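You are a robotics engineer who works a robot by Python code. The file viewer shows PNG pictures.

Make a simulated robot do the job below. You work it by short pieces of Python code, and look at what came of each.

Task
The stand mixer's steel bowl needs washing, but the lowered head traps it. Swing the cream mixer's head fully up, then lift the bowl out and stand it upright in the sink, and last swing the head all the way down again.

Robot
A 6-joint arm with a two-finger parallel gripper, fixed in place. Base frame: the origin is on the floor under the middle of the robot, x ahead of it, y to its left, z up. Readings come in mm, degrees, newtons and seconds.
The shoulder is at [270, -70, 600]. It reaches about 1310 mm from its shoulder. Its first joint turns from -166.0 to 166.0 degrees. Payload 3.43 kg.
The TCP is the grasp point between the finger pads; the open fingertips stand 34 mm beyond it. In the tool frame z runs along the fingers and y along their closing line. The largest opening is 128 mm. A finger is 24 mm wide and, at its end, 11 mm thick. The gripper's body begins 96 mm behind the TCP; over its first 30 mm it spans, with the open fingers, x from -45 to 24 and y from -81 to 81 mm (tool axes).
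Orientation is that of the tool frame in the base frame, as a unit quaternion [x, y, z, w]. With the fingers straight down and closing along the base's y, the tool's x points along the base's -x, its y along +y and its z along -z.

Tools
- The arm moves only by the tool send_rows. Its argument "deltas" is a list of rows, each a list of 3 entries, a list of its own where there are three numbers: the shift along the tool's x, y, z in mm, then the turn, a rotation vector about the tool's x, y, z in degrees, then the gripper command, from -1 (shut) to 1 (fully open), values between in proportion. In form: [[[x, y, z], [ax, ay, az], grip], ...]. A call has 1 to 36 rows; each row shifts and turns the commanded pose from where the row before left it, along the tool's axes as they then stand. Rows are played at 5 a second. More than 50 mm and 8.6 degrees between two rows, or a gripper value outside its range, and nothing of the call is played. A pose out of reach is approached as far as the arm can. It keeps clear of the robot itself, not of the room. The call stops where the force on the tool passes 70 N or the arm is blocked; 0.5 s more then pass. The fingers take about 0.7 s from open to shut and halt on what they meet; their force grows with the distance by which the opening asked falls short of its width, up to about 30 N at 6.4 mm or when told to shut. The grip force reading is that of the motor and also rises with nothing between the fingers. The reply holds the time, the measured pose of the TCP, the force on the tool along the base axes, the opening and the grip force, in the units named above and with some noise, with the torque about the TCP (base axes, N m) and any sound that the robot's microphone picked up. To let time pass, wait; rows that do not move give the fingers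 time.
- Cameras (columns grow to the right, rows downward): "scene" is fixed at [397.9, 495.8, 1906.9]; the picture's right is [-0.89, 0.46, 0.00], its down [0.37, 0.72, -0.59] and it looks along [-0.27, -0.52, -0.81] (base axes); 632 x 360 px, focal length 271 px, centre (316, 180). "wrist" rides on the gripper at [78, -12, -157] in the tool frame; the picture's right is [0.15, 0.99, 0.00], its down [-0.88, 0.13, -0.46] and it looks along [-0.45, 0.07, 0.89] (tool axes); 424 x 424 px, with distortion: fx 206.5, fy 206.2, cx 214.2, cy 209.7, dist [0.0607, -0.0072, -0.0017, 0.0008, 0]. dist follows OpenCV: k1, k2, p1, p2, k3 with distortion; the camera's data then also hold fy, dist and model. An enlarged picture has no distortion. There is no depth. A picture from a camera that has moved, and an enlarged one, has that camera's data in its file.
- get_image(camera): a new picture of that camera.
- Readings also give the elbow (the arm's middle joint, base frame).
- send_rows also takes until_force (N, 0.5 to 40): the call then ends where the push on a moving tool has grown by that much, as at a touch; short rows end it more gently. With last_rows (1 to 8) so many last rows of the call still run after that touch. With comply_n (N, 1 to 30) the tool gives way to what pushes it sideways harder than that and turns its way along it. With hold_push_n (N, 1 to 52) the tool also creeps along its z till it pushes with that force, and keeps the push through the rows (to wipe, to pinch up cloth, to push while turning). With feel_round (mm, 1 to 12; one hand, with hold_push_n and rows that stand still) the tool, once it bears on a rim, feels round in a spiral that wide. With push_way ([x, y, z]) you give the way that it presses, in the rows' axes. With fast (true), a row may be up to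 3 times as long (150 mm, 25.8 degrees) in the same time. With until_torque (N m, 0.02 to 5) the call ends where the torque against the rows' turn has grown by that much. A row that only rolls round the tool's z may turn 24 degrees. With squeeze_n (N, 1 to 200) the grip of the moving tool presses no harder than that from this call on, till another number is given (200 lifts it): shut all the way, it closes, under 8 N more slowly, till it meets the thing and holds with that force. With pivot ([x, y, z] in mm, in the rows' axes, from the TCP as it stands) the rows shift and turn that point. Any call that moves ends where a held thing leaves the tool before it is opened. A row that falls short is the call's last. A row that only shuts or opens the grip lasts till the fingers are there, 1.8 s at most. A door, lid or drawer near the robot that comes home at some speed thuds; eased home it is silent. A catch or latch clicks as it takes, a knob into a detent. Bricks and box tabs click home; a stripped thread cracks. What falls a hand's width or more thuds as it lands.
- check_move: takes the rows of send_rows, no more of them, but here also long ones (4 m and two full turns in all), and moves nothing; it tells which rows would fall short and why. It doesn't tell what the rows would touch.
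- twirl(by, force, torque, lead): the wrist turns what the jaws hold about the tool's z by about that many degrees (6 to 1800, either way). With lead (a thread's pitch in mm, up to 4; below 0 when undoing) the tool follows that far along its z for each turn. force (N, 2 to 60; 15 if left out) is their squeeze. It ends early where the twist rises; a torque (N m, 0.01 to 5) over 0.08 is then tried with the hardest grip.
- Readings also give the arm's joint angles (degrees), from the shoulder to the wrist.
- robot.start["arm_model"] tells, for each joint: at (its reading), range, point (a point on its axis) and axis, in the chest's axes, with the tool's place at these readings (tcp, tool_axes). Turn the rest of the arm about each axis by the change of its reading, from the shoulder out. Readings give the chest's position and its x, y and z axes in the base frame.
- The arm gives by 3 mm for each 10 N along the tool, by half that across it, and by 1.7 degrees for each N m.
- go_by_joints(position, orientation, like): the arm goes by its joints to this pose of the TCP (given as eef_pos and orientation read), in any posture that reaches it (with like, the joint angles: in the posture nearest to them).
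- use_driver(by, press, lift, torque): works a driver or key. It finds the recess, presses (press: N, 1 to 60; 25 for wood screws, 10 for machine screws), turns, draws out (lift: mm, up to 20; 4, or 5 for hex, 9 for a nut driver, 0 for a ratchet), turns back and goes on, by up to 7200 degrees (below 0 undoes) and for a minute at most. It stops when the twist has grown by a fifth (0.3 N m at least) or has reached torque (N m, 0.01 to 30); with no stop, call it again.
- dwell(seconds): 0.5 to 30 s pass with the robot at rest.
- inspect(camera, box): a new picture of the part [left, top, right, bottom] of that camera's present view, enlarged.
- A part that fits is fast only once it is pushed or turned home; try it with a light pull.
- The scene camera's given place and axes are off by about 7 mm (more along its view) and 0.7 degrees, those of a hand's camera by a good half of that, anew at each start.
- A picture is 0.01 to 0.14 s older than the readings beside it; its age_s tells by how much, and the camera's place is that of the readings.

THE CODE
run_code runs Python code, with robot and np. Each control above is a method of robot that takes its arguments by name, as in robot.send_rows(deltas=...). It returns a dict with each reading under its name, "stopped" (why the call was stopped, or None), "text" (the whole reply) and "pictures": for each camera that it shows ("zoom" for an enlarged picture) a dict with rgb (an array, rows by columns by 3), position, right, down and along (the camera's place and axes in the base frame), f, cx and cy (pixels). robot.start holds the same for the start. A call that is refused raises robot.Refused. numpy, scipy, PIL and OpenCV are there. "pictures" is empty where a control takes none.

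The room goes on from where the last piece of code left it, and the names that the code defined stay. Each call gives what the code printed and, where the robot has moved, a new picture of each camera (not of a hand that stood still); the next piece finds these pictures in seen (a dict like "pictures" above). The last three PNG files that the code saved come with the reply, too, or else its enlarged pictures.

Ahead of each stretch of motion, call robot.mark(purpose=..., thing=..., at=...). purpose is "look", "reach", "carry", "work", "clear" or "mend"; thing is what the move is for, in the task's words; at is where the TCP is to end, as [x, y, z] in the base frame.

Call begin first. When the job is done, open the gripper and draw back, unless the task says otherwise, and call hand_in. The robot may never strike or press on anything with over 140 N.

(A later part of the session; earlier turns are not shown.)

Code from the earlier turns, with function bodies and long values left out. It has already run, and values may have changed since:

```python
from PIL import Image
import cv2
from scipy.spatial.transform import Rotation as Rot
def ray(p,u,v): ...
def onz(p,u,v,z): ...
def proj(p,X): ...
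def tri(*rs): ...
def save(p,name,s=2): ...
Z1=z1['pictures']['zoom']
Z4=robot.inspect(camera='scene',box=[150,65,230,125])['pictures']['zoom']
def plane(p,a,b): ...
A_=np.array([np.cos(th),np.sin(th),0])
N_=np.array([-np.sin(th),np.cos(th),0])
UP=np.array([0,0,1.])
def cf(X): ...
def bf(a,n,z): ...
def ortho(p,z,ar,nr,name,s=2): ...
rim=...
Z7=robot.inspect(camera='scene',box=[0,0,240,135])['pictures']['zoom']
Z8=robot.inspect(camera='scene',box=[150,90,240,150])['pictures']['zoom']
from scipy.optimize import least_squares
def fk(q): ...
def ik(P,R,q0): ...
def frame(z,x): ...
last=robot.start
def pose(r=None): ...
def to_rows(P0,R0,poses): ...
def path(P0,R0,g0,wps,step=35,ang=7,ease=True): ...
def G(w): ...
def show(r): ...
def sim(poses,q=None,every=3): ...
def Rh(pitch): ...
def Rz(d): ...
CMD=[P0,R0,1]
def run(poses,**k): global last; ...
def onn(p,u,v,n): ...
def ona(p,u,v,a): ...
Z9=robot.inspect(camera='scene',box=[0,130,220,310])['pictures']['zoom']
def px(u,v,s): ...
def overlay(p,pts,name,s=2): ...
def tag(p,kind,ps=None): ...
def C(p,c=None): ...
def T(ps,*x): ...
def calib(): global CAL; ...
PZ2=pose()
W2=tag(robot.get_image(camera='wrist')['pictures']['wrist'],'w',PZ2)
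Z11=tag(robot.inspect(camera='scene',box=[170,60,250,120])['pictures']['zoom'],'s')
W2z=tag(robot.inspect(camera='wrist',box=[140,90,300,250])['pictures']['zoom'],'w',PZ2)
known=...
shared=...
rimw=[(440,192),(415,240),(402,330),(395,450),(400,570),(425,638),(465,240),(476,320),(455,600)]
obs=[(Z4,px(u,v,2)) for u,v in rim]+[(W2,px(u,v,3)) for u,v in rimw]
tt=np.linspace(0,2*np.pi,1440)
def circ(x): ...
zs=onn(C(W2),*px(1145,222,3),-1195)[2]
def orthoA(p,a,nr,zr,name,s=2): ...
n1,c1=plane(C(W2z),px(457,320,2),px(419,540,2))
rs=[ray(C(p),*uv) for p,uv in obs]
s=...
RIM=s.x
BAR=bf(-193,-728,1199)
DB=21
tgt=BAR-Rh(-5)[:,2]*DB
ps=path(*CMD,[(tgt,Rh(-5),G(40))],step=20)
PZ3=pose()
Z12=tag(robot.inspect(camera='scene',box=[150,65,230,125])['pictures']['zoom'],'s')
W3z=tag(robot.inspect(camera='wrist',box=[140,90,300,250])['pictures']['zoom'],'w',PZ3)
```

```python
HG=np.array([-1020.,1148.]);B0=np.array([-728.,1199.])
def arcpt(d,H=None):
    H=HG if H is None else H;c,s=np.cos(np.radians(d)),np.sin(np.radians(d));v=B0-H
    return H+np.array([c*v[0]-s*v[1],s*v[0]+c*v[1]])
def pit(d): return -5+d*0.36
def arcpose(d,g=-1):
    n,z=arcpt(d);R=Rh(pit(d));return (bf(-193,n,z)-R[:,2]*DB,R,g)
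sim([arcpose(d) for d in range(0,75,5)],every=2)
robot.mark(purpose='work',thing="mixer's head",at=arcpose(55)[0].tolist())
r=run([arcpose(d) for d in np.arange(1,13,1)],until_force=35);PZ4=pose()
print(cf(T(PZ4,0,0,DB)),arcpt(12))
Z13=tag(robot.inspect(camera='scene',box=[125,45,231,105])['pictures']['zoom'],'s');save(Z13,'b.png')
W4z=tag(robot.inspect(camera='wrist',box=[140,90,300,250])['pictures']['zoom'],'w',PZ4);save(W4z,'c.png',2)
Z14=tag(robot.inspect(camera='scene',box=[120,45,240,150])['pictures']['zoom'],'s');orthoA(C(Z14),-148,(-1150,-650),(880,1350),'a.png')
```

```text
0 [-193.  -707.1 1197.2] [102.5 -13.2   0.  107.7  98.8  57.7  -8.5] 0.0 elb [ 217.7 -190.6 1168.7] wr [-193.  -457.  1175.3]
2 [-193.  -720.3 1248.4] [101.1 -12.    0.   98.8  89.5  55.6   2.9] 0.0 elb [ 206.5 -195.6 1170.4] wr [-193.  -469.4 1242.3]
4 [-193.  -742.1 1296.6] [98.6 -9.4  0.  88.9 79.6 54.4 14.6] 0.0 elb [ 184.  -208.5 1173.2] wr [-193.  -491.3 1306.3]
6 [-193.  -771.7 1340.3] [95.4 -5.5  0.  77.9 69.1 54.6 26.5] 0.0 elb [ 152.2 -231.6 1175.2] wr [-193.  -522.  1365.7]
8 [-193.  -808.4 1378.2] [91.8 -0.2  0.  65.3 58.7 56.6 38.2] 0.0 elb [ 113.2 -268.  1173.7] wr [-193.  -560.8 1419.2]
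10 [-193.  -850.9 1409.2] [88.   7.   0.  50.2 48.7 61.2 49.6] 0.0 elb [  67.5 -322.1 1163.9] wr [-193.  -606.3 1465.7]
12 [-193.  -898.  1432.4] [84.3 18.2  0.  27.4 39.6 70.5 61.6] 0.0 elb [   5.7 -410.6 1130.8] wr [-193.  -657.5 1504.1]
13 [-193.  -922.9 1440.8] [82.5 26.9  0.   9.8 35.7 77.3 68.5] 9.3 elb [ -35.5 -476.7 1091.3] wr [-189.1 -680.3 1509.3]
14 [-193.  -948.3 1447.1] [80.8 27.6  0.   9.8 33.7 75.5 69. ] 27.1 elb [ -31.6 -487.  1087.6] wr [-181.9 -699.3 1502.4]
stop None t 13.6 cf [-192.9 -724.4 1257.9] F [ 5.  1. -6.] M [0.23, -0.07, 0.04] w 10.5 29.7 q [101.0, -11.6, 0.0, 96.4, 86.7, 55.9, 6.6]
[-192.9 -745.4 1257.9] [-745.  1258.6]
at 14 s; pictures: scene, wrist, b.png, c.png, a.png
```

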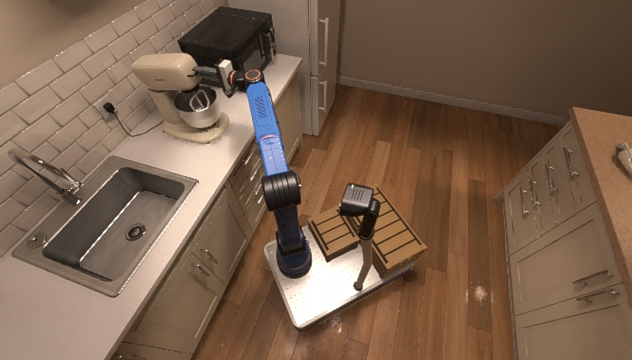

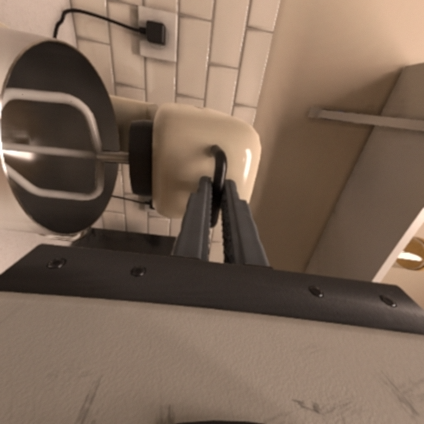

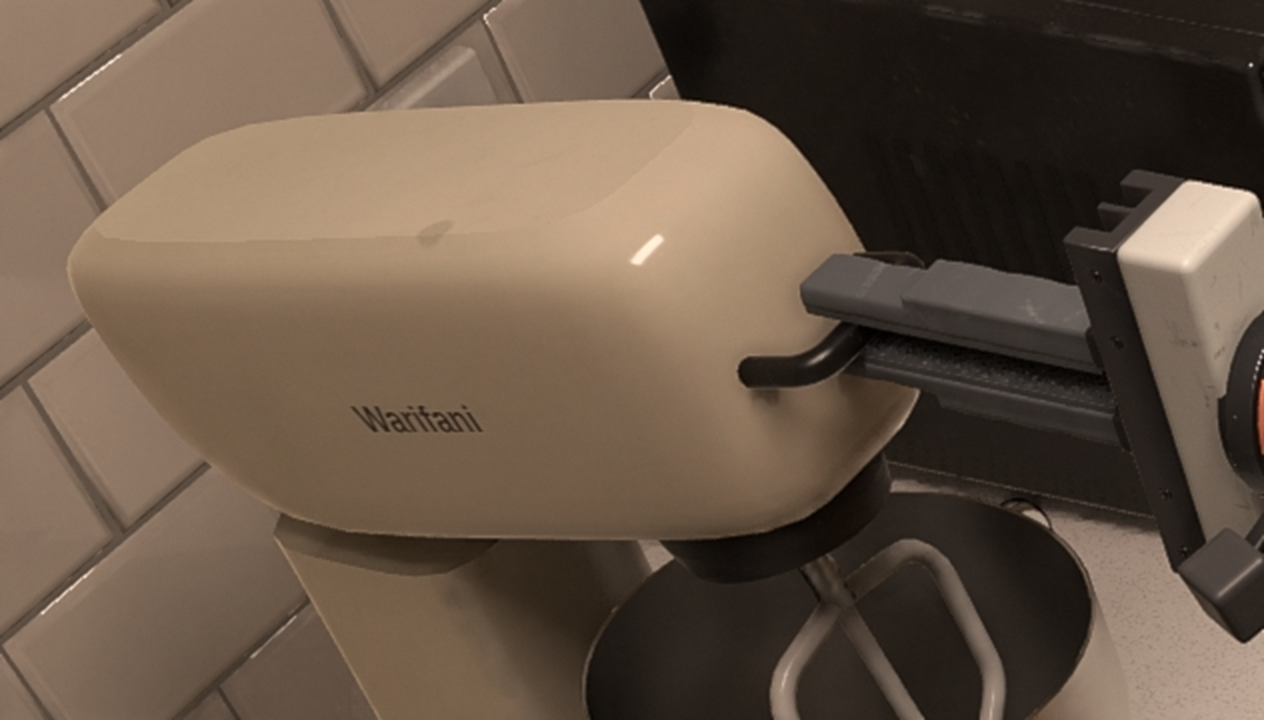

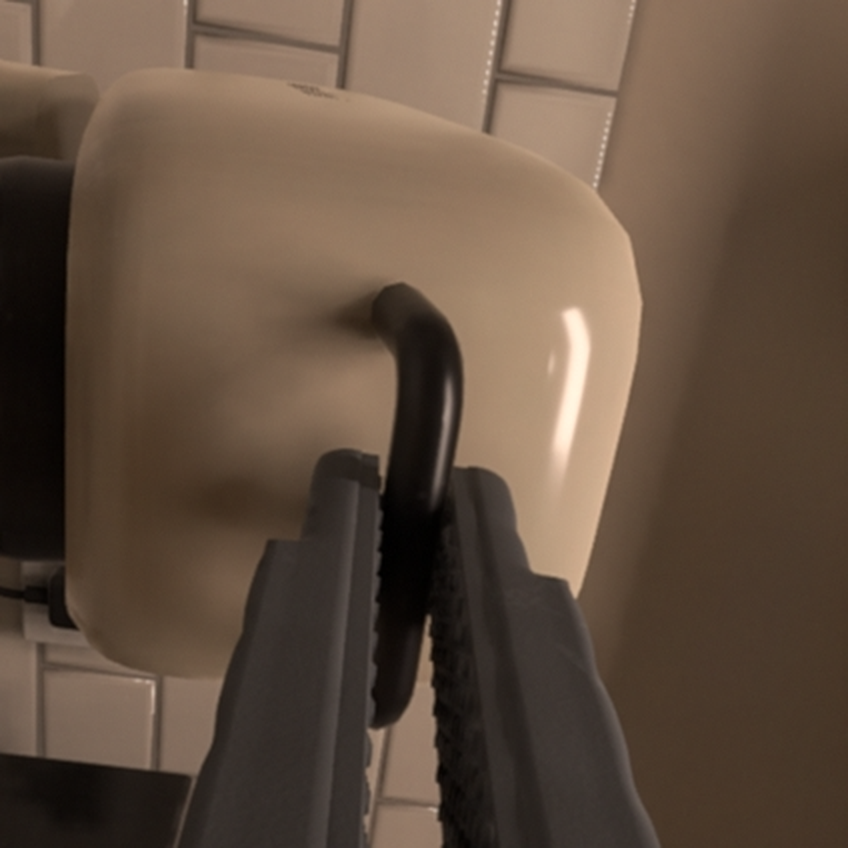

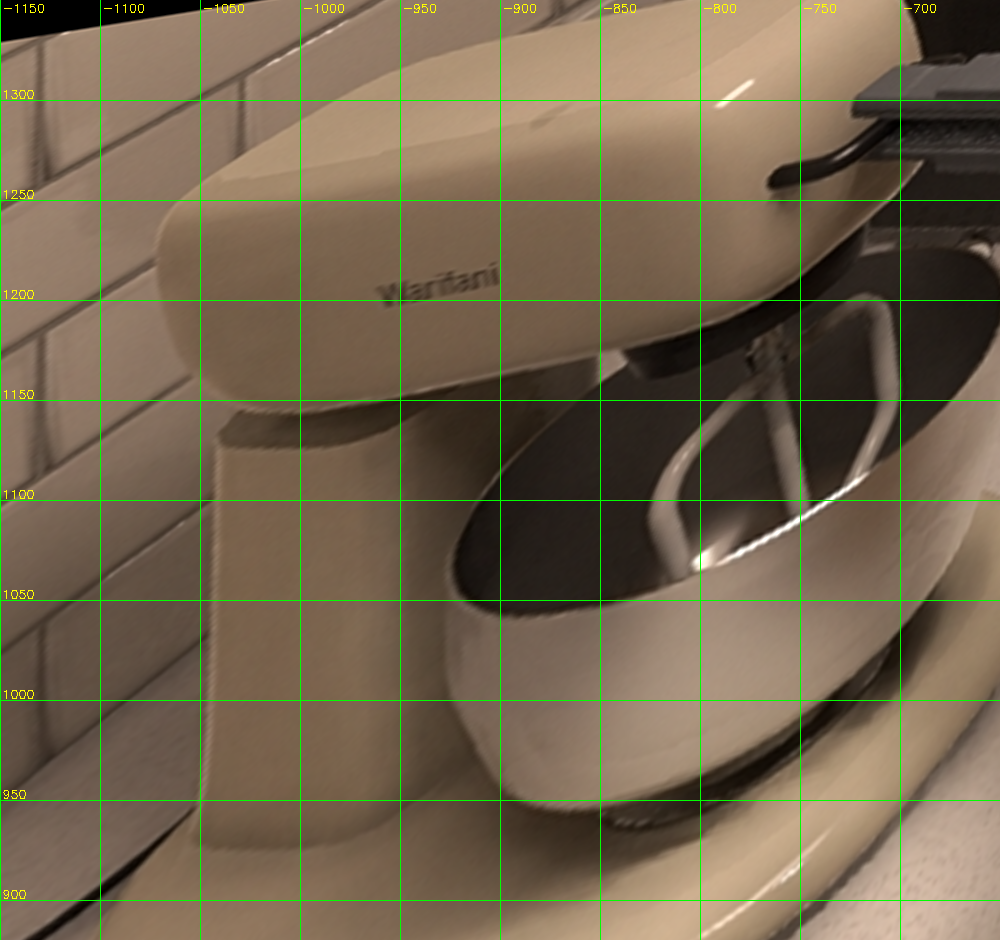

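```python
def hinge(pa,pb,feats):
    Pa=np.array([ona(C(pa),*px(*u,2),a)[1:] for u,v,a in feats]);Pb=np.array([ona(C(pb),*px(*v,2),a)[1:] for u,v,a in feats])
    a=(Pa-Pa.mean(0))@[1,1j];b=(Pb-Pb.mean(0))@[1,1j];an=np.angle((b*a.conj()).sum());e=np.exp(1j*an)
    h=(Pb.mean(0)@[1,1j]-e*(Pa.mean(0)@[1,1j]))/(1-e);print('angle',np.degrees(an),'hinge',h,'res',np.abs(b-e*a));print(Pa,Pb)
hinge(Z12,Z13,[((265,222),(352,406),-133),((407,275),(481,432),-133),((703,272),(748,371),-159),((397,92),(436,233),-157)])
```

```text
angle 11.33006970955843 hinge (-1035.3462175125287+1135.4673058383744j) res [0.5 0.3 0.5 0.9]
[[-926.  1199.9]
 [-868.9 1189.8]
 [-755.4 1198.7]
 [-858.6 1251.6]] [[-940.3 1220. ]
 [-883.  1221.2]
 [-773.  1252.2]
 [-885.5 1284.7]]
at 14 s; pictures: none, as the robot has not moved
```

```python
HG=np.array([-1035.,1140.]);B0=np.array([-728.3,1199.])
def pit(d): return float(np.interp(d,[0,11.3,35,55,70],[-5,-.7,7,10,4]))
def aof(d): return float(np.interp(d,[0,12,70],[-193,-192.4,-190]))
def arcpose(d,g=-1):
    n,z=arcpt(d);R=Rh(pit(d));return (bf(aof(d),n,z)-R[:,2]*DB,R,g)
sim([arcpose(d) for d in range(45,75,5)],every=1)
r=run([arcpose(d) for d in np.linspace(12.5,33,18)],until_force=20);PZ5=pose()
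print(cf(T(PZ5,0,0,DB)),arcpt(33))
Z15=tag(robot.inspect(camera='scene',box=[115,35,221,105])['pictures']['zoom'],'s');save(Z15,'b.png')
W5z=tag(robot.inspect(camera='wrist',box=[140,90,300,250])['pictures']['zoom'],'w',PZ5);save(W5z,'c.png',2)
```

```text
0 [-191.  -839.1 1401.7] [89.1  3.3  0.  58.7 55.6 55.7 42.6] 0.0 elb [  91.1 -294.3 1170. ] wr [-191.  -590.8 1438.8]
1 [-190.8 -862.3 1416.2] [87.2  6.7  0.  51.9 51.6 56.9 47.3] 0.0 elb [  70.5 -321.2 1164.4] wr [-190.8 -614.6 1456.6]
2 [-190.6 -886.7 1428.7] [85.4 10.6  0.  44.3 47.6 58.7 52.1] 0.0 elb [  48.6 -353.  1155.4] wr [-190.6 -639.5 1472.3]
3 [-190.4 -911.9 1438. ] [83.7 13.3  0.  40.4 46.9 57.  53.6] 0.0 elb [  36.1 -375.7 1147.9] wr [-190.4 -663.4 1473. ]
4 [-190.2 -938.  1445.1] [82.1 16.1  0.  36.4 46.2 55.3 54.9] 0.0 elb [  24.1 -400.  1138.6] wr [-190.2 -688.3 1471.3]
5 [-190.  -964.6 1449.8] [80.6 19.1  0.  32.2 45.4 53.6 56.1] 0.0 elb [  12.6 -425.9 1127.4] wr [-190.  -714.2 1467.4]
stop None t 18.9 cf [-192.6 -789.8 1360.3] F [ 4.1  0.5 -6.9] M [0.19, -0.56, 0.06] w 10.5 29.6 q [94.0, -3.4, 0.0, 72.6, 66.2, 55.1, 31.2]
[-192.4 -810.7 1358. ] [-809.9 1356.5]
at 19 s; pictures: scene, wrist, b.png, c.png
```

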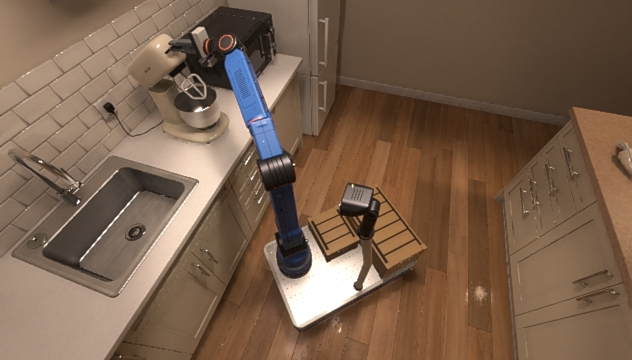

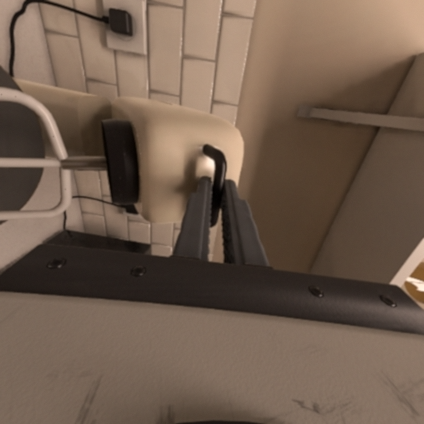

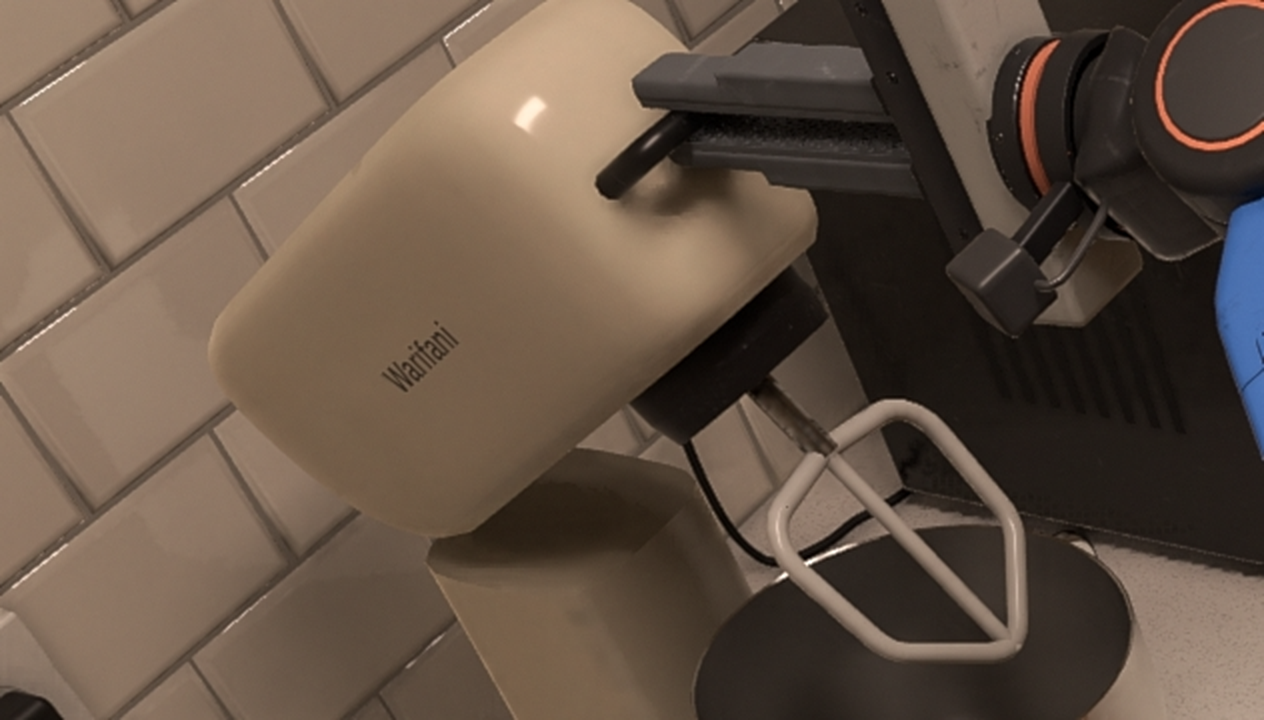

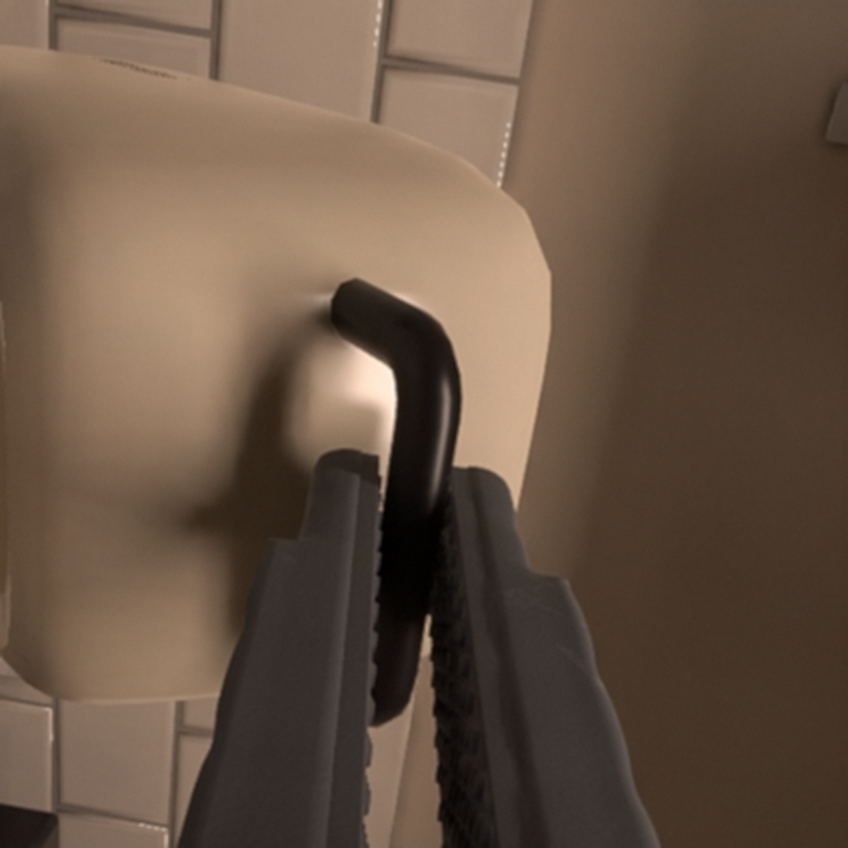

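```python
hinge(Z12,Z15,[((265,222),(382,376),-133),((407,275),(457,342),-133),((703,272),(608,187),-159)])
r=run([arcpose(d) for d in np.arange(34,68,1)],until_force=9);PZ6=pose()
def ang():
    b=cf(T(pose(),0,0,DB))[1:]-HG;v=B0-HG;t=np.arctan2(b[1],b[0]);F=cf(np.array(last['wrist_force']))[1:]
    d=np.degrees(t-np.arctan2(v[1],v[0]));print('angle',d,'dr',np.linalg.norm(b)-np.linalg.norm(v),'Ft',F@[-np.sin(t),np.cos(t)],'Fr',F@[np.cos(t),np.sin(t)]);return d
ang()
Z16=tag(robot.inspect(camera='scene',box=[105,25,221,105])['pictures']['zoom'],'s');save(Z16,'b.png')
W6z=tag(robot.inspect(camera='wrist',box=[140,90,300,250])['pictures']['zoom'],'w',PZ6);save(W6z,'c.png',2)
```

```text
angle 33.109597344347954 hinge (-1035.2030114502852+1132.972783412734j) res [1.6 1.6 0.7]
[[-926.  1199.9]
 [-868.9 1189.8]
 [-755.4 1198.7]] [[-980.8 1247.2]
 [-927.1 1273. ]
 [-836.1 1340.7]]
stop stopped in row 17: the force on the tool changed by as much as was asked; the commanded pose now lies on the row's line, as far along as the tool got t 23.2 cf [-192.7 -855.5 1410.1] F [ 5.  -0.6 -7.5] M [0.2, -0.68, -0.01] w 10.6 29.9 q [88.3, 5.6, 0.0, 53.8, 53.8, 57.2, 45.9]
   stopped in row 17: the force on the tool changed by as much as was asked; the commanded pose now lies on the row's line, as far along as the tool got
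angle 48.377133921879086 dr -1.791945945091129 Ft -3.3235482685984197 Fr -6.749455907537294
at 23 s; pictures: scene, wrist, b.png, c.png
```

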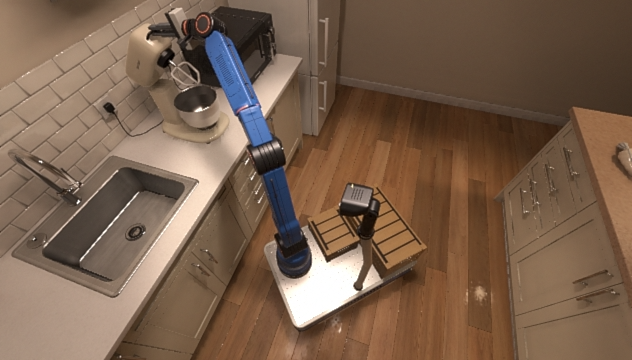

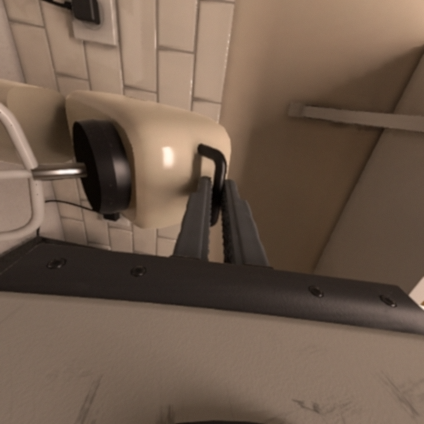

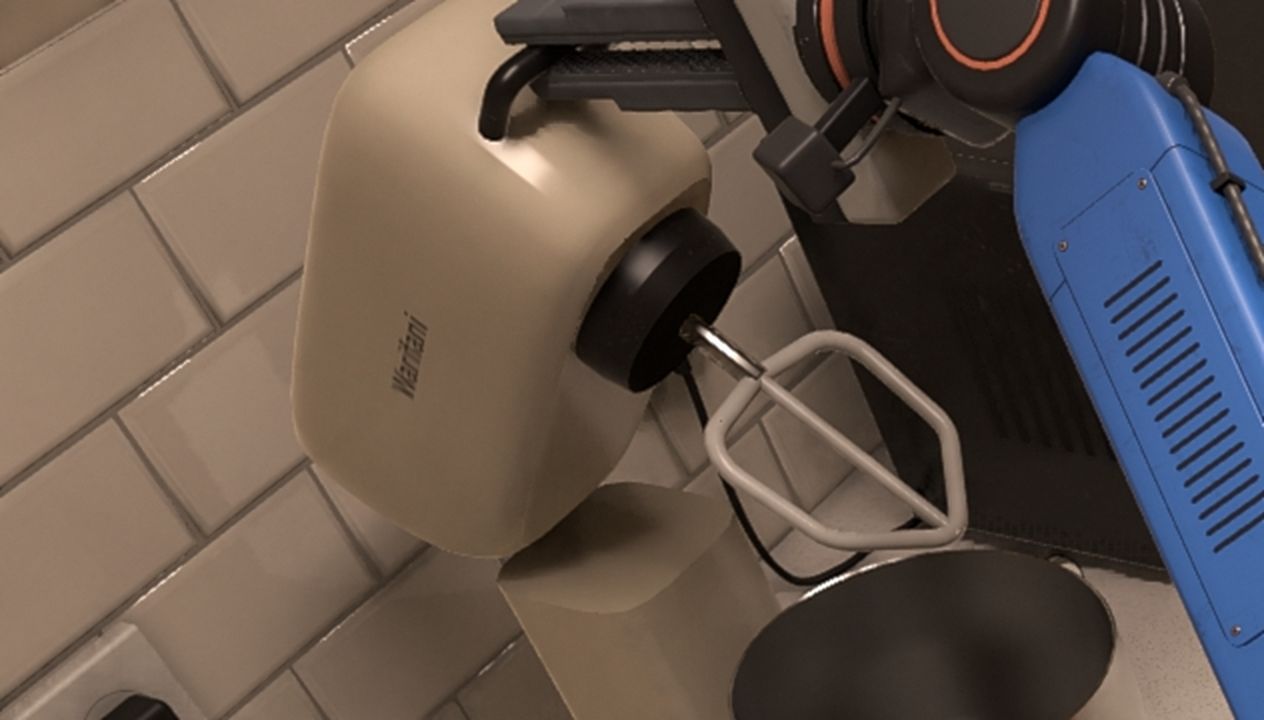

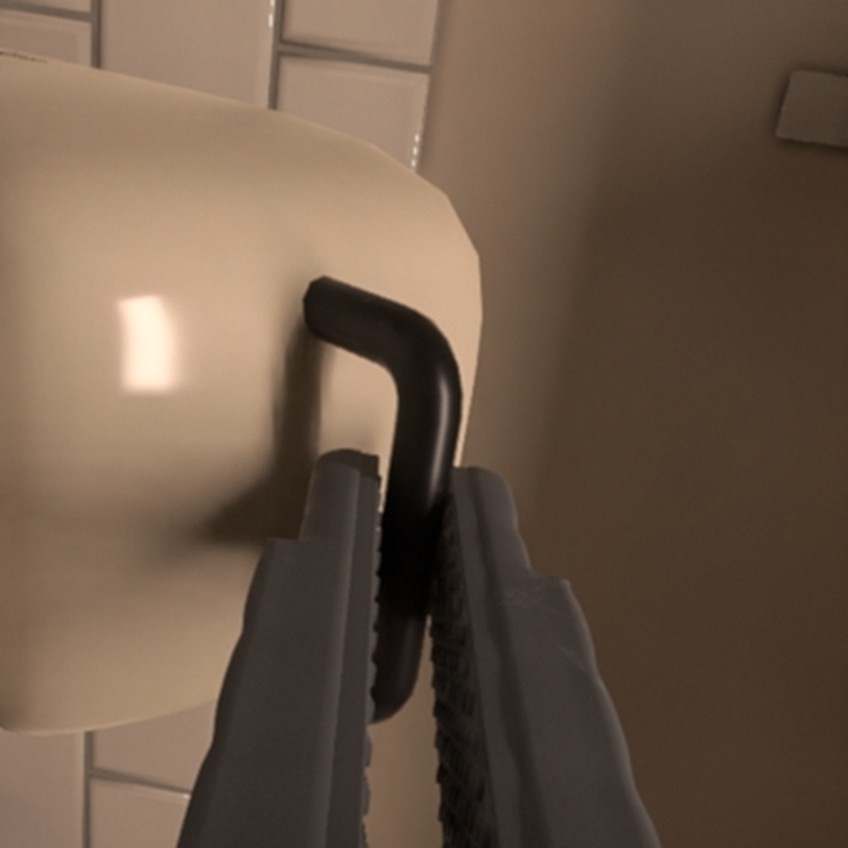

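```python
hinge(Z12,Z16,[((265,222),(391,383),-133),((407,275),(428,330),-133),((703,272),(492,130),-159)])
def arcpose2(d,dr,a,g=-1):
    v=arcpt(d)-HG;n,z=HG+v*(1+dr/np.linalg.norm(v));R=Rh(pit(d));return (bf(a,n,z)-R[:,2]*DB,R,g)
r=run([arcpose2(d,-2.2-(d-48.4)*.12,-192.3+(d-48.4)*.04) for d in np.arange(49,66,.6)],until_force=13);PZ7=pose();ang()
```

```text
angle 47.79243298808048 hinge (-1037.1075766685315+1132.3129924331602j) res [0.5 1.  0.6]
[[-926.  1199.9]
 [-868.9 1189.8]
 [-755.4 1198.7]] [[-1012.   1260. ]
 [ -967.6  1295.1]
 [ -896.6  1385.9]]
stop stopped in row 3: the force on the tool changed by as much as was asked; the commanded pose now lies on the row's line, as far along as the tool got t 24.3 cf [-192.7 -855.6 1410.3] F [ 0.4  1.3 -7.8] M [0.19, -0.83, -0.03] w 11.1 29.6 q [88.2, 5.7, 0.0, 53.4, 53.1, 57.4, 46.3]
   stopped in row 3: the force on the tool changed by as much as was asked; the commanded pose now lies on the row's line, as far along as the tool got
angle 48.384916377061785 dr -1.8012610239334208 Ft -5.082546796808006 Fr -6.052853269181851
at 24 s; pictures: scene, wrist
```

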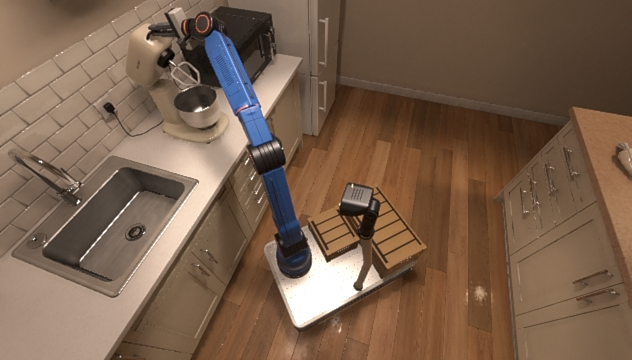

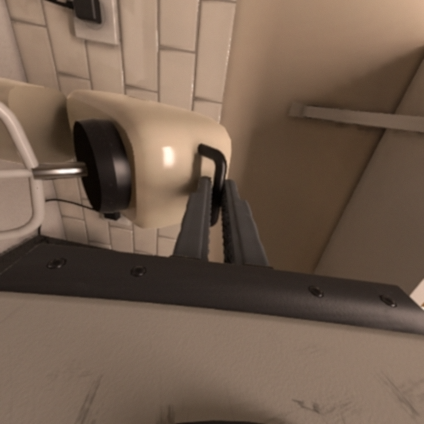

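```python
Z17=tag(robot.inspect(camera='scene',box=[105,25,221,105])['pictures']['zoom'],'s')
Z18=tag(robot.inspect(camera='scene',box=[150,90,240,150])['pictures']['zoom'],'s')
W7z=tag(robot.inspect(camera='wrist',box=[140,90,300,250])['pictures']['zoom'],'w',PZ7)
print('beater tip',ona(C(Z16),*px(953,533,2),-192),'top',ona(C(Z16),*px(763,375,2),-192),'hub',ona(C(Z16),*px(690,325,2),-192))
for a in (-125,-135,-145): print(a,ona(C(Z16),*px(712,440,2),a),ona(C(Z16),*px(825,538,2),a),ona(C(Z16),*px(830,338,2),-384-a),ona(C(Z16),*px(945,425,2),-384-a))
# bowl profile from silhouettes
def prof(p,uvs,s):
    out=[]
    for uv in uvs:
        o,d=ray(C(p),*px(*uv,s));o=cf(o);d=cf(d);c=RIM[:2]-o[:2];t=c@d[:2]/(d[:2]@d[:2]);X=o+t*d;out.append((round(X[2]),round(np.linalg.norm(X[:2]-RIM[:2]),1)))
    print(out)
prof(W2,[(420,184),(360,167),(300,158),(240,158),(180,161),(130,172),(85,200),(52,240)],3)
prof(W2,[(400,632),(340,627),(280,620),(220,606),(170,588),(120,552),(75,495)],3)
pts=[bf(RIM[0]+r*np.cos(t),RIM[1]+r*np.sin(t),z) for r,z in [(98.4,1101.8),(55,945)] for t in np.linspace(0,6.28,60)]
overlay(C(Z18),pts,'a.png');save(W7z,'c.png')
Image.fromarray(np.uint8(np.clip(128+2*(Z18['rgb'].astype(int)-Z8['rgb']),0,255))).save('b.png')
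```

```text
beater tip [-192.  -765.8 1192.2] top [-192.  -842.4 1262.3] hub [-192.  -873.6 1282. ]
-125 [-125.  -816.3 1273.7] [-125.  -775.5 1231.1] [-259.  -861.6 1240.1] [-259.  -810.3 1202.2]
-135 [-135.  -828.  1265.3] [-135.  -786.6 1222.2] [-249.  -851.1 1247.6] [-249.  -800.4 1210.1]
-145 [-145.  -839.6 1256.9] [-145.  -797.8 1213.2] [-239.  -840.7 1255.2] [-239.  -790.5 1218.1]
[(1094, np.float64(97.5)), (1072, np.float64(98.7)), (1051, np.float64(97.4)), (1029, np.float64(93.3)), (1007, np.float64(88.3)), (988, np.float64(81.4)), (969, np.float64(69.3)), (952, np.float64(53.5))]
[(1088, np.float64(95.2)), (1062, np.float64(95.3)), (1036, np.float64(94.4)), (1010, np.float64(90.4)), (989, np.float64(84.4)), (967, np.float64(70.5)), (947, np.float64(47.5))]
at 24 s; pictures: a.png, c.png, b.png
```

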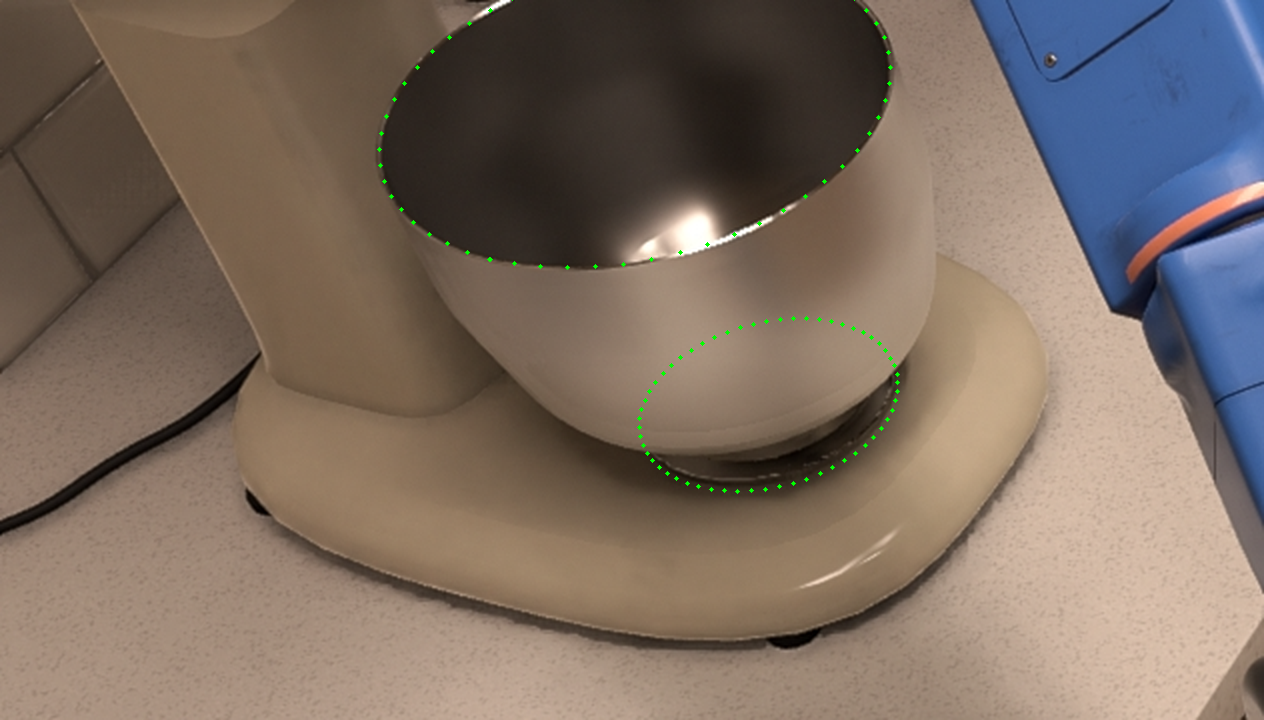

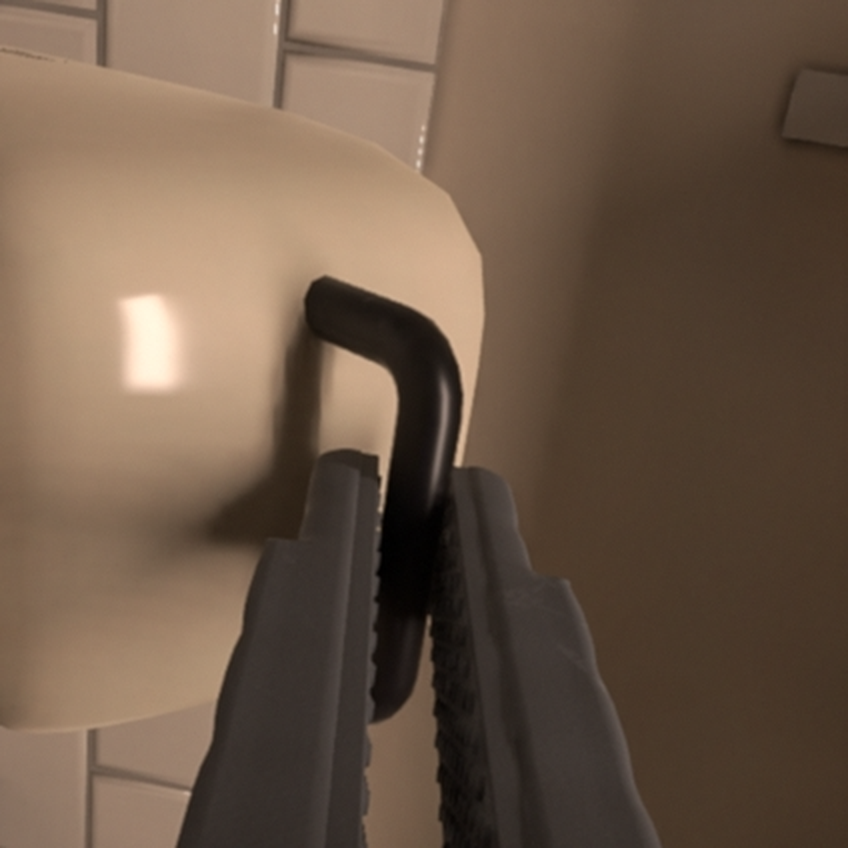

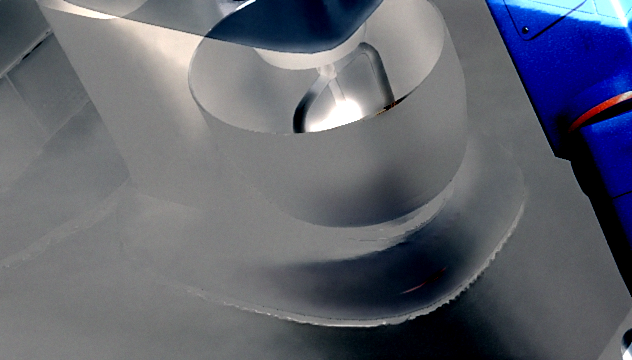

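```python
def intool(p,ps,uv,axis,val):
    o,d=ray(C(p),*px(*uv,2));o=ps[1].T@(o-ps[0]);d=ps[1].T@d;return o+d*(val-o[axis])/d[axis]
for uv in [(950,316),(1002,330),(1075,355),(1132,277),(1062,257),(1008,241)]: print(intool(Z11,PZ2,uv,1,81))
def boxpts(x,y,z,st=8):
    g=[np.linspace(a,b,max(2,int(abs(b-a)/st)+1)) for a,b in (x,y,z)];P=np.array(np.meshgrid(*g)).reshape(3,-1).T
    k=sum(((P[:,i]==b[0])|(P[:,i]==b[1])).astype(int) for i,b in enumerate((x,y,z)));return P,k
P,k=boxpts((-24,24),(-81,81),(-146,-96),5);E=list(P[k>=2])
E+=[(40*np.cos(t),40*np.sin(t),z) for z in (-150,-185) for t in np.linspace(0,6.28,40)]
Z19=tag(robot.inspect(camera='scene',box=[140,0,260,80])['pictures']['zoom'],'s')
_,_,J=fk(last['joint angles'])
o=C(Z19)
pts=[T(PZ7,*e) for e in E]+[J[5]+55*(o['right']*np.cos(t)+o['down']*np.sin(t)) for t in np.linspace(0,6.28,40)]+[J[5],T(PZ7,78,-12,-157)]
overlay(o,pts,'a.png')
overlay(C(Z11),[T(PZ2,*e) for e in E],'b.png')
print('bowl handle',cf(onz(C(Z4),*px(885,264,2),1080)),[onn(C(W2),*px(*uv,3),-821) for uv in [(415,640),(385,660),(320,655),(293,628)]])
```

```text
[  43.9   81.  -111.5]
[  43.4   81.  -130.4]
[  45.3   81.  -158.1]
[   0.3   81.  -156.5]
[   0.3   81.  -130.4]
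[  -0.    81.  -109.9]
bowl handle [-320.6 -822.8 1080. ] [array([-305.5, -821. , 1083.6]), array([-320.3, -821. , 1067.1]), array([-320.3, -821. , 1033. ]), array([-304.4, -821. , 1020.8])]
at 24 s; pictures: a.png, b.png
```

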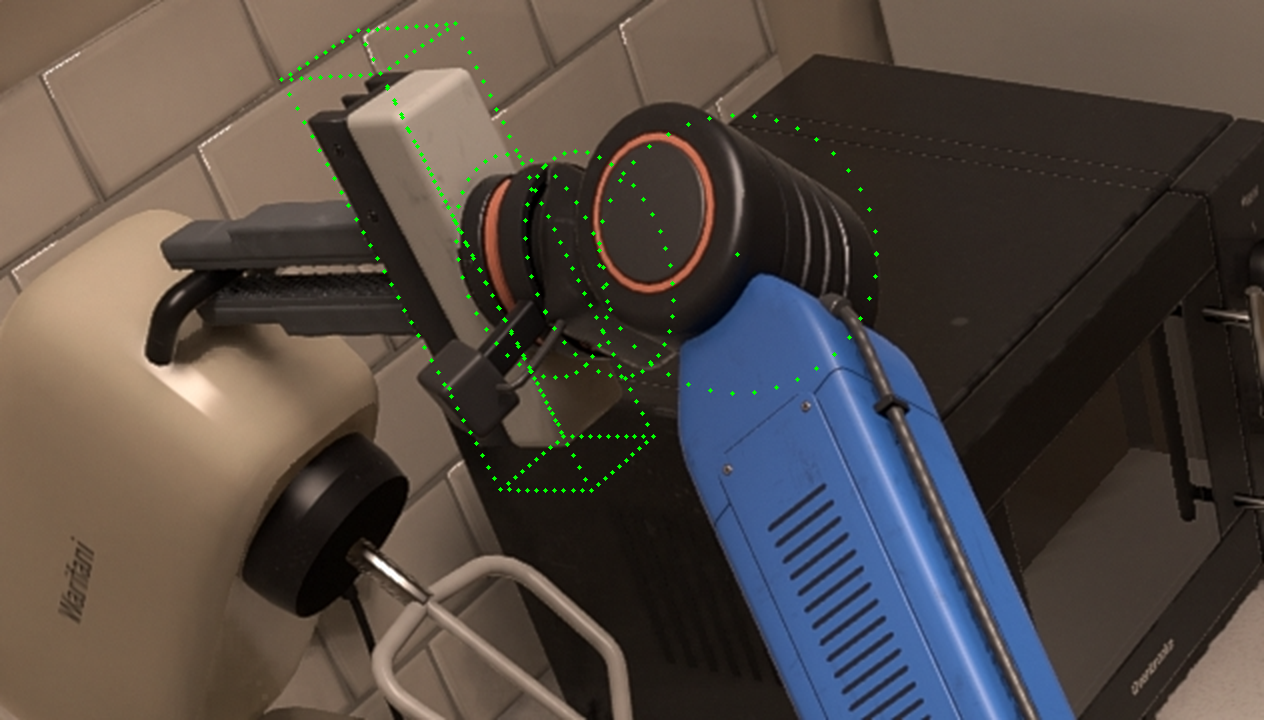

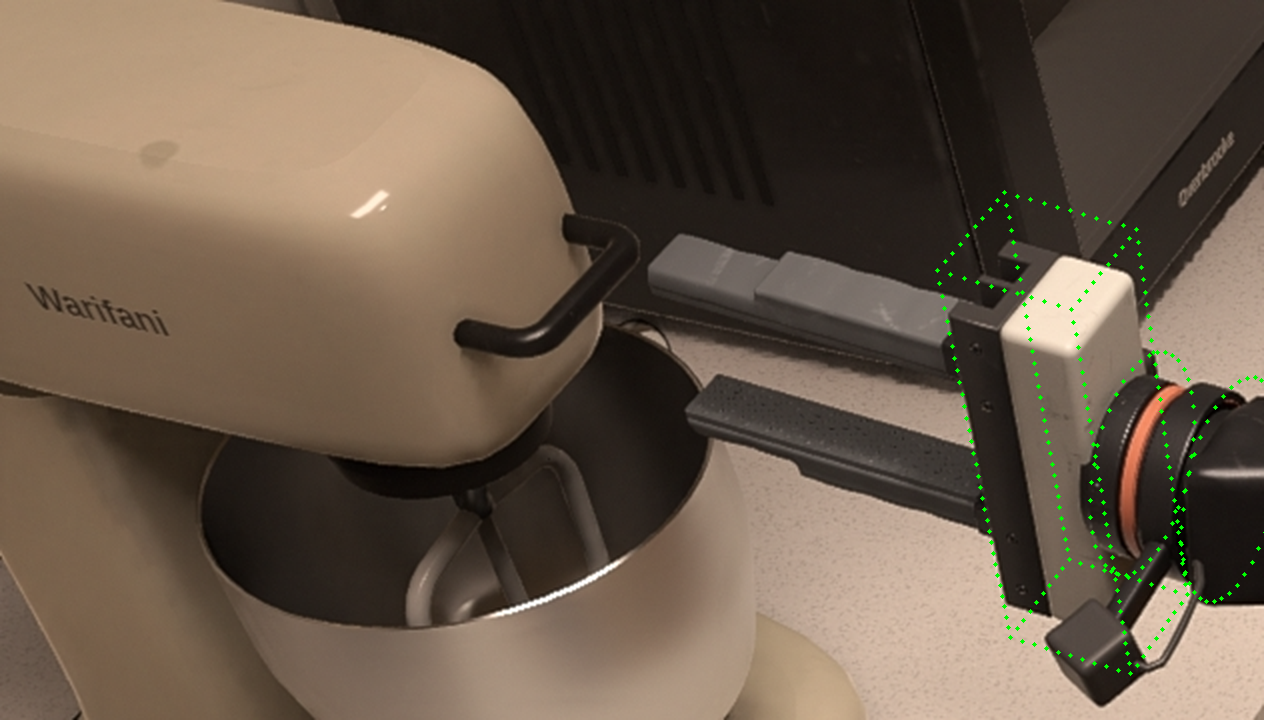

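```python
for uv in [(950,316),(1075,355),(1132,277),(1008,241)]: print(intool(Z11,PZ2,uv,1,64))
from scipy.spatial import cKDTree
def seg(a,b,st=3): a,b=np.array(a,float),np.array(b,float);return np.linspace(a,b,int(np.linalg.norm(b-a)/st)+2)
bt=[seg((-192,-878,1292),(-192,-766,1192))]
for sg in (1,-1):
    L=[(-192,-845,1264),(-192+sg*40,-845,1264),(-192+sg*50,-835,1254),(-192+sg*44,-792,1215),(-192,-766,1192)]
    bt+=[seg(L[i],L[i+1]) for i in range(4)]
BT=np.vstack(bt)
def headrot(P,d=48):
    c,s=np.cos(np.radians(d)),np.sin(np.radians(d));H=np.array([-1036,1134]);v=P[:,1:]-H
    return np.c_[P[:,0],H[0]+c*v[:,0]-s*v[:,1],H[1]+s*v[:,0]+c*v[:,1]]
P,k=boxpts((-237,-147),(-1045,-770),(1155,1240),8);HD=headrot(P[k>=1])
HUB=headrot(np.array([(-192+42*np.cos(t),-821+42*np.sin(t),z) for z in (1115,1125,1138) for t in np.linspace(0,6.28,40)]))
P,k=boxpts((-240,-144),(-1045,-945),(940,1130),10);COL=P[k>=1]
HB=headrot(seg((-227,-728,1199),(-159,-728,1199)))
OB=np.vstack([BT,HD,HUB,COL,HB]);OR=np.r_[np.full(len(BT),5.),np.full(len(HD),17.),np.zeros(len(HUB)+len(COL)),np.full(len(HB),6.)]
OBb=OB@np.array([A_,N_,UP])
def dbox(X,x,y,z):
    lo=np.array([x[0],y[0],z[0]]);hi=np.array([x[1],y[1],z[1]]);return np.linalg.norm(np.maximum(0,np.maximum(lo-X,X-hi)),axis=1)
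def clear(P,R,w=30,q=None):
    X=(OBb-P)@R
    ds={'body':dbox(X,(-24,24),(-65,65),(-144,-96)),'motor':dbox(X,(-46,0),(-25,25),(-150,-96)),'fing':dbox(X,(-12,12),(-w/2-17,w/2+17),(-96,34)),
        'cam':dbox(X,(40,105),(-32,10),(-195,-148)),
        'flange':np.hypot(np.maximum(0,np.hypot(X[:,0],X[:,1])-38),np.maximum(0,np.maximum(X[:,2]+140,-251-X[:,2]))),
        'wrist':np.linalg.norm(X-[0,0,-251],axis=1)-60}
    if q is not None:
        J=fk(q)[2];ds['fore']=cKDTree(seg(J[4],J[5],10)).query(OBb)[0]-50
    m={k:(v-OR).min() for k,v in ds.items()};k=min(m,key=m.get);return round(m[k],1),k
def rimpose(psi,al,be,dep,sg):
    p=np.radians(psi);er=A_*np.cos(p)+N_*np.sin(p);et=-A_*np.sin(p)+N_*np.cos(p)
    up=UP*np.cos(np.radians(al))+er*np.sin(np.radians(al));back=up*np.cos(np.radians(be))+et*np.sin(np.radians(be))
    R=frame(-back,sg*et);return bf(*RIM[:3])+er*96.5-back*(dep-34),R
for dep,al in [(50,1),(75,3),(90,5),(100,7)]:
  for be in (-15,0,15,30,45):
    out=[]
    for psi in (-45,-30,-15,0,15,30,45,60,90):
        P,R=rimpose(psi,al,be,dep,1);c=min(clear(P+UP*l,R) for l in (0,18));out.append('%4.0f%s'%(c[0],c[1][0]))
    print(dep,al,'be',be,' '.join(out))
```

```text
[ 24.9  64.  -98.2]
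[  26.3   64.  -145.9]
[ -19.7   64.  -144.3]
[-20.1  64.  -96.6]
50 1 be -15  -60w  -65w  -40w  -21w   -6w   -5b   -5b   -5b   -5b
50 1 be 0  -50w  -34w  -18w   -5b   -5b   -5b   -5b   -5b   -5b
50 1 be 15   -5b   -5b   -5b   -5b   -5b   -5b   -5b   -5b   -5b
50 1 be 30   -1b   -4b   -5b   -5b   -5b   -5b   -5b   -5b   -5b
50 1 be 45   10f    8b    7b    6b    2b   -3b   -5b    1b    7b
75 3 be -15  -69w  -56w  -32w  -13w   -1b   -5b   -5b   -5b   -5b
75 3 be 0  -46w  -28w  -11w   -5b   -5b   -5b   -5b   -5b   -5b
75 3 be 15   -2w    3b   -5b   -5b   -5b   -5b   -5b   -5b   -5b
75 3 be 30    6f    2b   -5b   -5b   -5b   -5b   -5b   -5b   -5b
75 3 be 45    0f   10b    7b    6b    3b   -2b   -5b   -0b    7b
90 5 be -15  -74w  -49w  -25w   -4w    6b   -3b   -5b   -5b   -5b
90 5 be 0  -42w  -20w   -2w    0b   -5b   -5b   -5b   -5b   -5b
90 5 be 15    1w   14b    5b   -1b   -5b   -5b   -5b   -5b   -5b
90 5 be 30    0f   14b    5b   -1b   -5b   -5b   -5b   -5b   -5b
90 5 be 45    0f   12f    8b    7b    4b   -0b   -5b   -2b    7b
100 7 be -15  -72w  -43w  -18w    5w    9b    2b   -4b   -5b   -5b
100 7 be 0  -37w  -14w    6w    6b   -0b   -5b   -5b   -5b   -5b
100 7 be 15    4w   16w   13b    8b    2b   -2b   -5b   -5b   -5b
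100 7 be 30    2f   22b   14b    7b    1b   -4b   -5b   -5b   -5b
100 7 be 45    0f    5f   12b    8b    5b    1b   -5b   -3b    7b
at 24 s; pictures: none, as the robot has not moved
```

```python
zs=np.arange(1100,945,-10.)
def env(p,uvs,s):
    return np.array([[np.linalg.norm(cf(onz(C(p),*px(*uv,s),z))[:2]-RIM[:2]) for z in zs] for uv in uvs]).min(0)
e1=env(W2,[(420,184),(360,167),(300,158),(240,158),(180,161),(130,172),(85,200),(52,240),(36,330),(45,420)],3)
e2=env(W2,[(400,632),(340,627),(280,620),(220,606),(170,588),(120,552),(75,495)],3)
e3=env(Z8,[(400,222),(430,280),(470,335),(520,388),(575,428),(650,452),(740,452),(830,425),(900,365),(930,300),(936,240),(928,170),(910,100)],2)
print(np.c_[zs,e1,e2,e3].T)
print('tap',[ona(C(Z9),*px(*uv,2),391) for uv in [(298,283),(240,245),(45,100),(70,85),(165,128),(305,220),(322,226)]])
print('sink top',[cf(onz(C(Z9),*px(*uv,2),912)) for uv in [(530,152),(715,205),(735,240),(480,580),(430,603),(200,518),(182,462),(465,165)]])
print('sink floor',[cf(onz(C(Z9),*px(*uv,2),745)) for uv in [(595,245),(705,278),(550,255),(325,515),(345,565)]])
```

```text
[[1100.  1090.  1080.  1070.  1060.  1050.  1040.  1030.  1020.  1010.
  1000.   990.   980.   970.   960.   950. ]
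 [ 101.9   99.   102.7   98.9  101.    97.4   97.    93.3   92.1   88.5
    84.3   77.9   65.9   52.1   38.8   27. ]
 [ 108.6   95.6  101.5   99.1   95.4  101.    95.    95.6   92.7   90.4
    86.7   80.1   69.1   59.    51.4   47.7]
 [ 101.5  100.1  100.3   99.8  100.3   98.4   97.    96.6   93.    90.6
    86.3   80.8   70.7   58.9   47.5   36.6]]
tap [array([  391. , -1128. ,   913.9]), array([  391. , -1142.9,   981.2]), array([  391. , -1130.2,  1213.3]), array([  391. , -1036.9,  1265.3]), array([ 391. , -962.7, 1239.2]), array([ 391. , -917.8, 1128.6]), array([ 391. , -899. , 1127.9])]
sink top [array([  159.8, -1017.4,   912. ]), array([ 155.7, -760.7,  912. ]), array([ 189.6, -710. ,  912. ]), array([ 585.1, -708.3,  912. ]), array([ 616.3, -736.4,  912. ]), array([  623.8, -1003.5,   912. ]), array([  587. , -1069.3,   912. ]), array([  200.4, -1076.7,   912. ])]
sink floor [array([  179.8, -1009.9,   745. ]), array([ 176.9, -842.6,  745. ]), array([  211.3, -1054.9,   745. ]), array([  574. , -1054.3,   745. ]), array([ 610.1, -989.2,  745. ])]
at 24 s; pictures: none, as the robot has not moved
```

```python
from scipy.optimize import minimize
def rprof(z): return 98.4*(1-np.clip((1102-z)/140,0,1)**3.15)**(1/3.15)
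zz,pp=np.meshgrid(np.arange(1102,975,-.5),np.radians(np.arange(-75,40,.25)))
def wall(t): r=rprof(zz)-t;return np.stack([RIM[0]+r*np.cos(pp),RIM[1]+r*np.sin(pp),zz],-1).reshape(-1,3)@np.array([A_,N_,UP])
WO,WI=wall(0),wall(2.5)
def gap(P,R):
    sg=np.sign(R[:,1]@A_);res=[]
    for Wl in (WO,WI):
        X=(Wl-P)@R;m=(abs(X[:,0])<12)&(X[:,2]<34);res.append(sg*X[m,1])
    if not len(res[0]) or not len(res[1]): return np.nan,np.nan
    return res[0].max(),res[1].min()
def stable(psi,be,dep):
    P,R=rimpose(psi,0,be,dep,1);piv=P-R[:,2]*(dep-34)
    def mk(x): Rn=R@Rot.from_rotvec([x[0],0,x[1]],degrees=True).as_matrix();return piv+Rn[:,2]*(dep-34),Rn
    s=minimize(lambda x:np.subtract(*gap(*mk(x))),[0,0],method='Nelder-Mead',options=dict(initial_simplex=[[0,0],[5,0],[0,5]],xatol=.1,fatol=.01))
    P,R=mk(s.x);o,i=gap(P,R);P=P+R[:,1]*np.sign(R[:,1]@A_)*(o+i)/2
    return P,R,s.fun,s.x
for dep in (95,105,112):
  for be in (5,12,20):
    out=[]
    for psi in (-30,-22,-15,-8):
        P,R,g,x=stable(psi,be,dep);c=min(clear(P+UP*l,R,10) for l in (0,18));out.append('%4.0f%s'%(c[0],c[1][0]))
    print(dep,be,' '.join(out),round(g,1),x)
```

```text
95 5   -5w    5w    8b    5b 7.8 [5.8 3.1]
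95 12   14w   14b   10b    7b 8.6 [6.5 5.2]
95 20   20b   15b   10b    6b 9.6 [7.3 8.9]
105 5    1w   11w   12w   14b 9.7 [7.6 3.3]
105 12   15w   16w   18b   15b 10.4 [7.9 6.4]
105 20   26w   23b   18b   15b 11.6 [9.4 8.2]
112 5    5w   13w   14w   16w 11.4 [9.1 3.3]
112 12   15w   16w   18w   21b 12.0 [9.1 7.8]
112 20   27w   28b   24b   21b 13.3 [10.8  8.4]
at 24 s; pictures: none, as the robot has not moved
```

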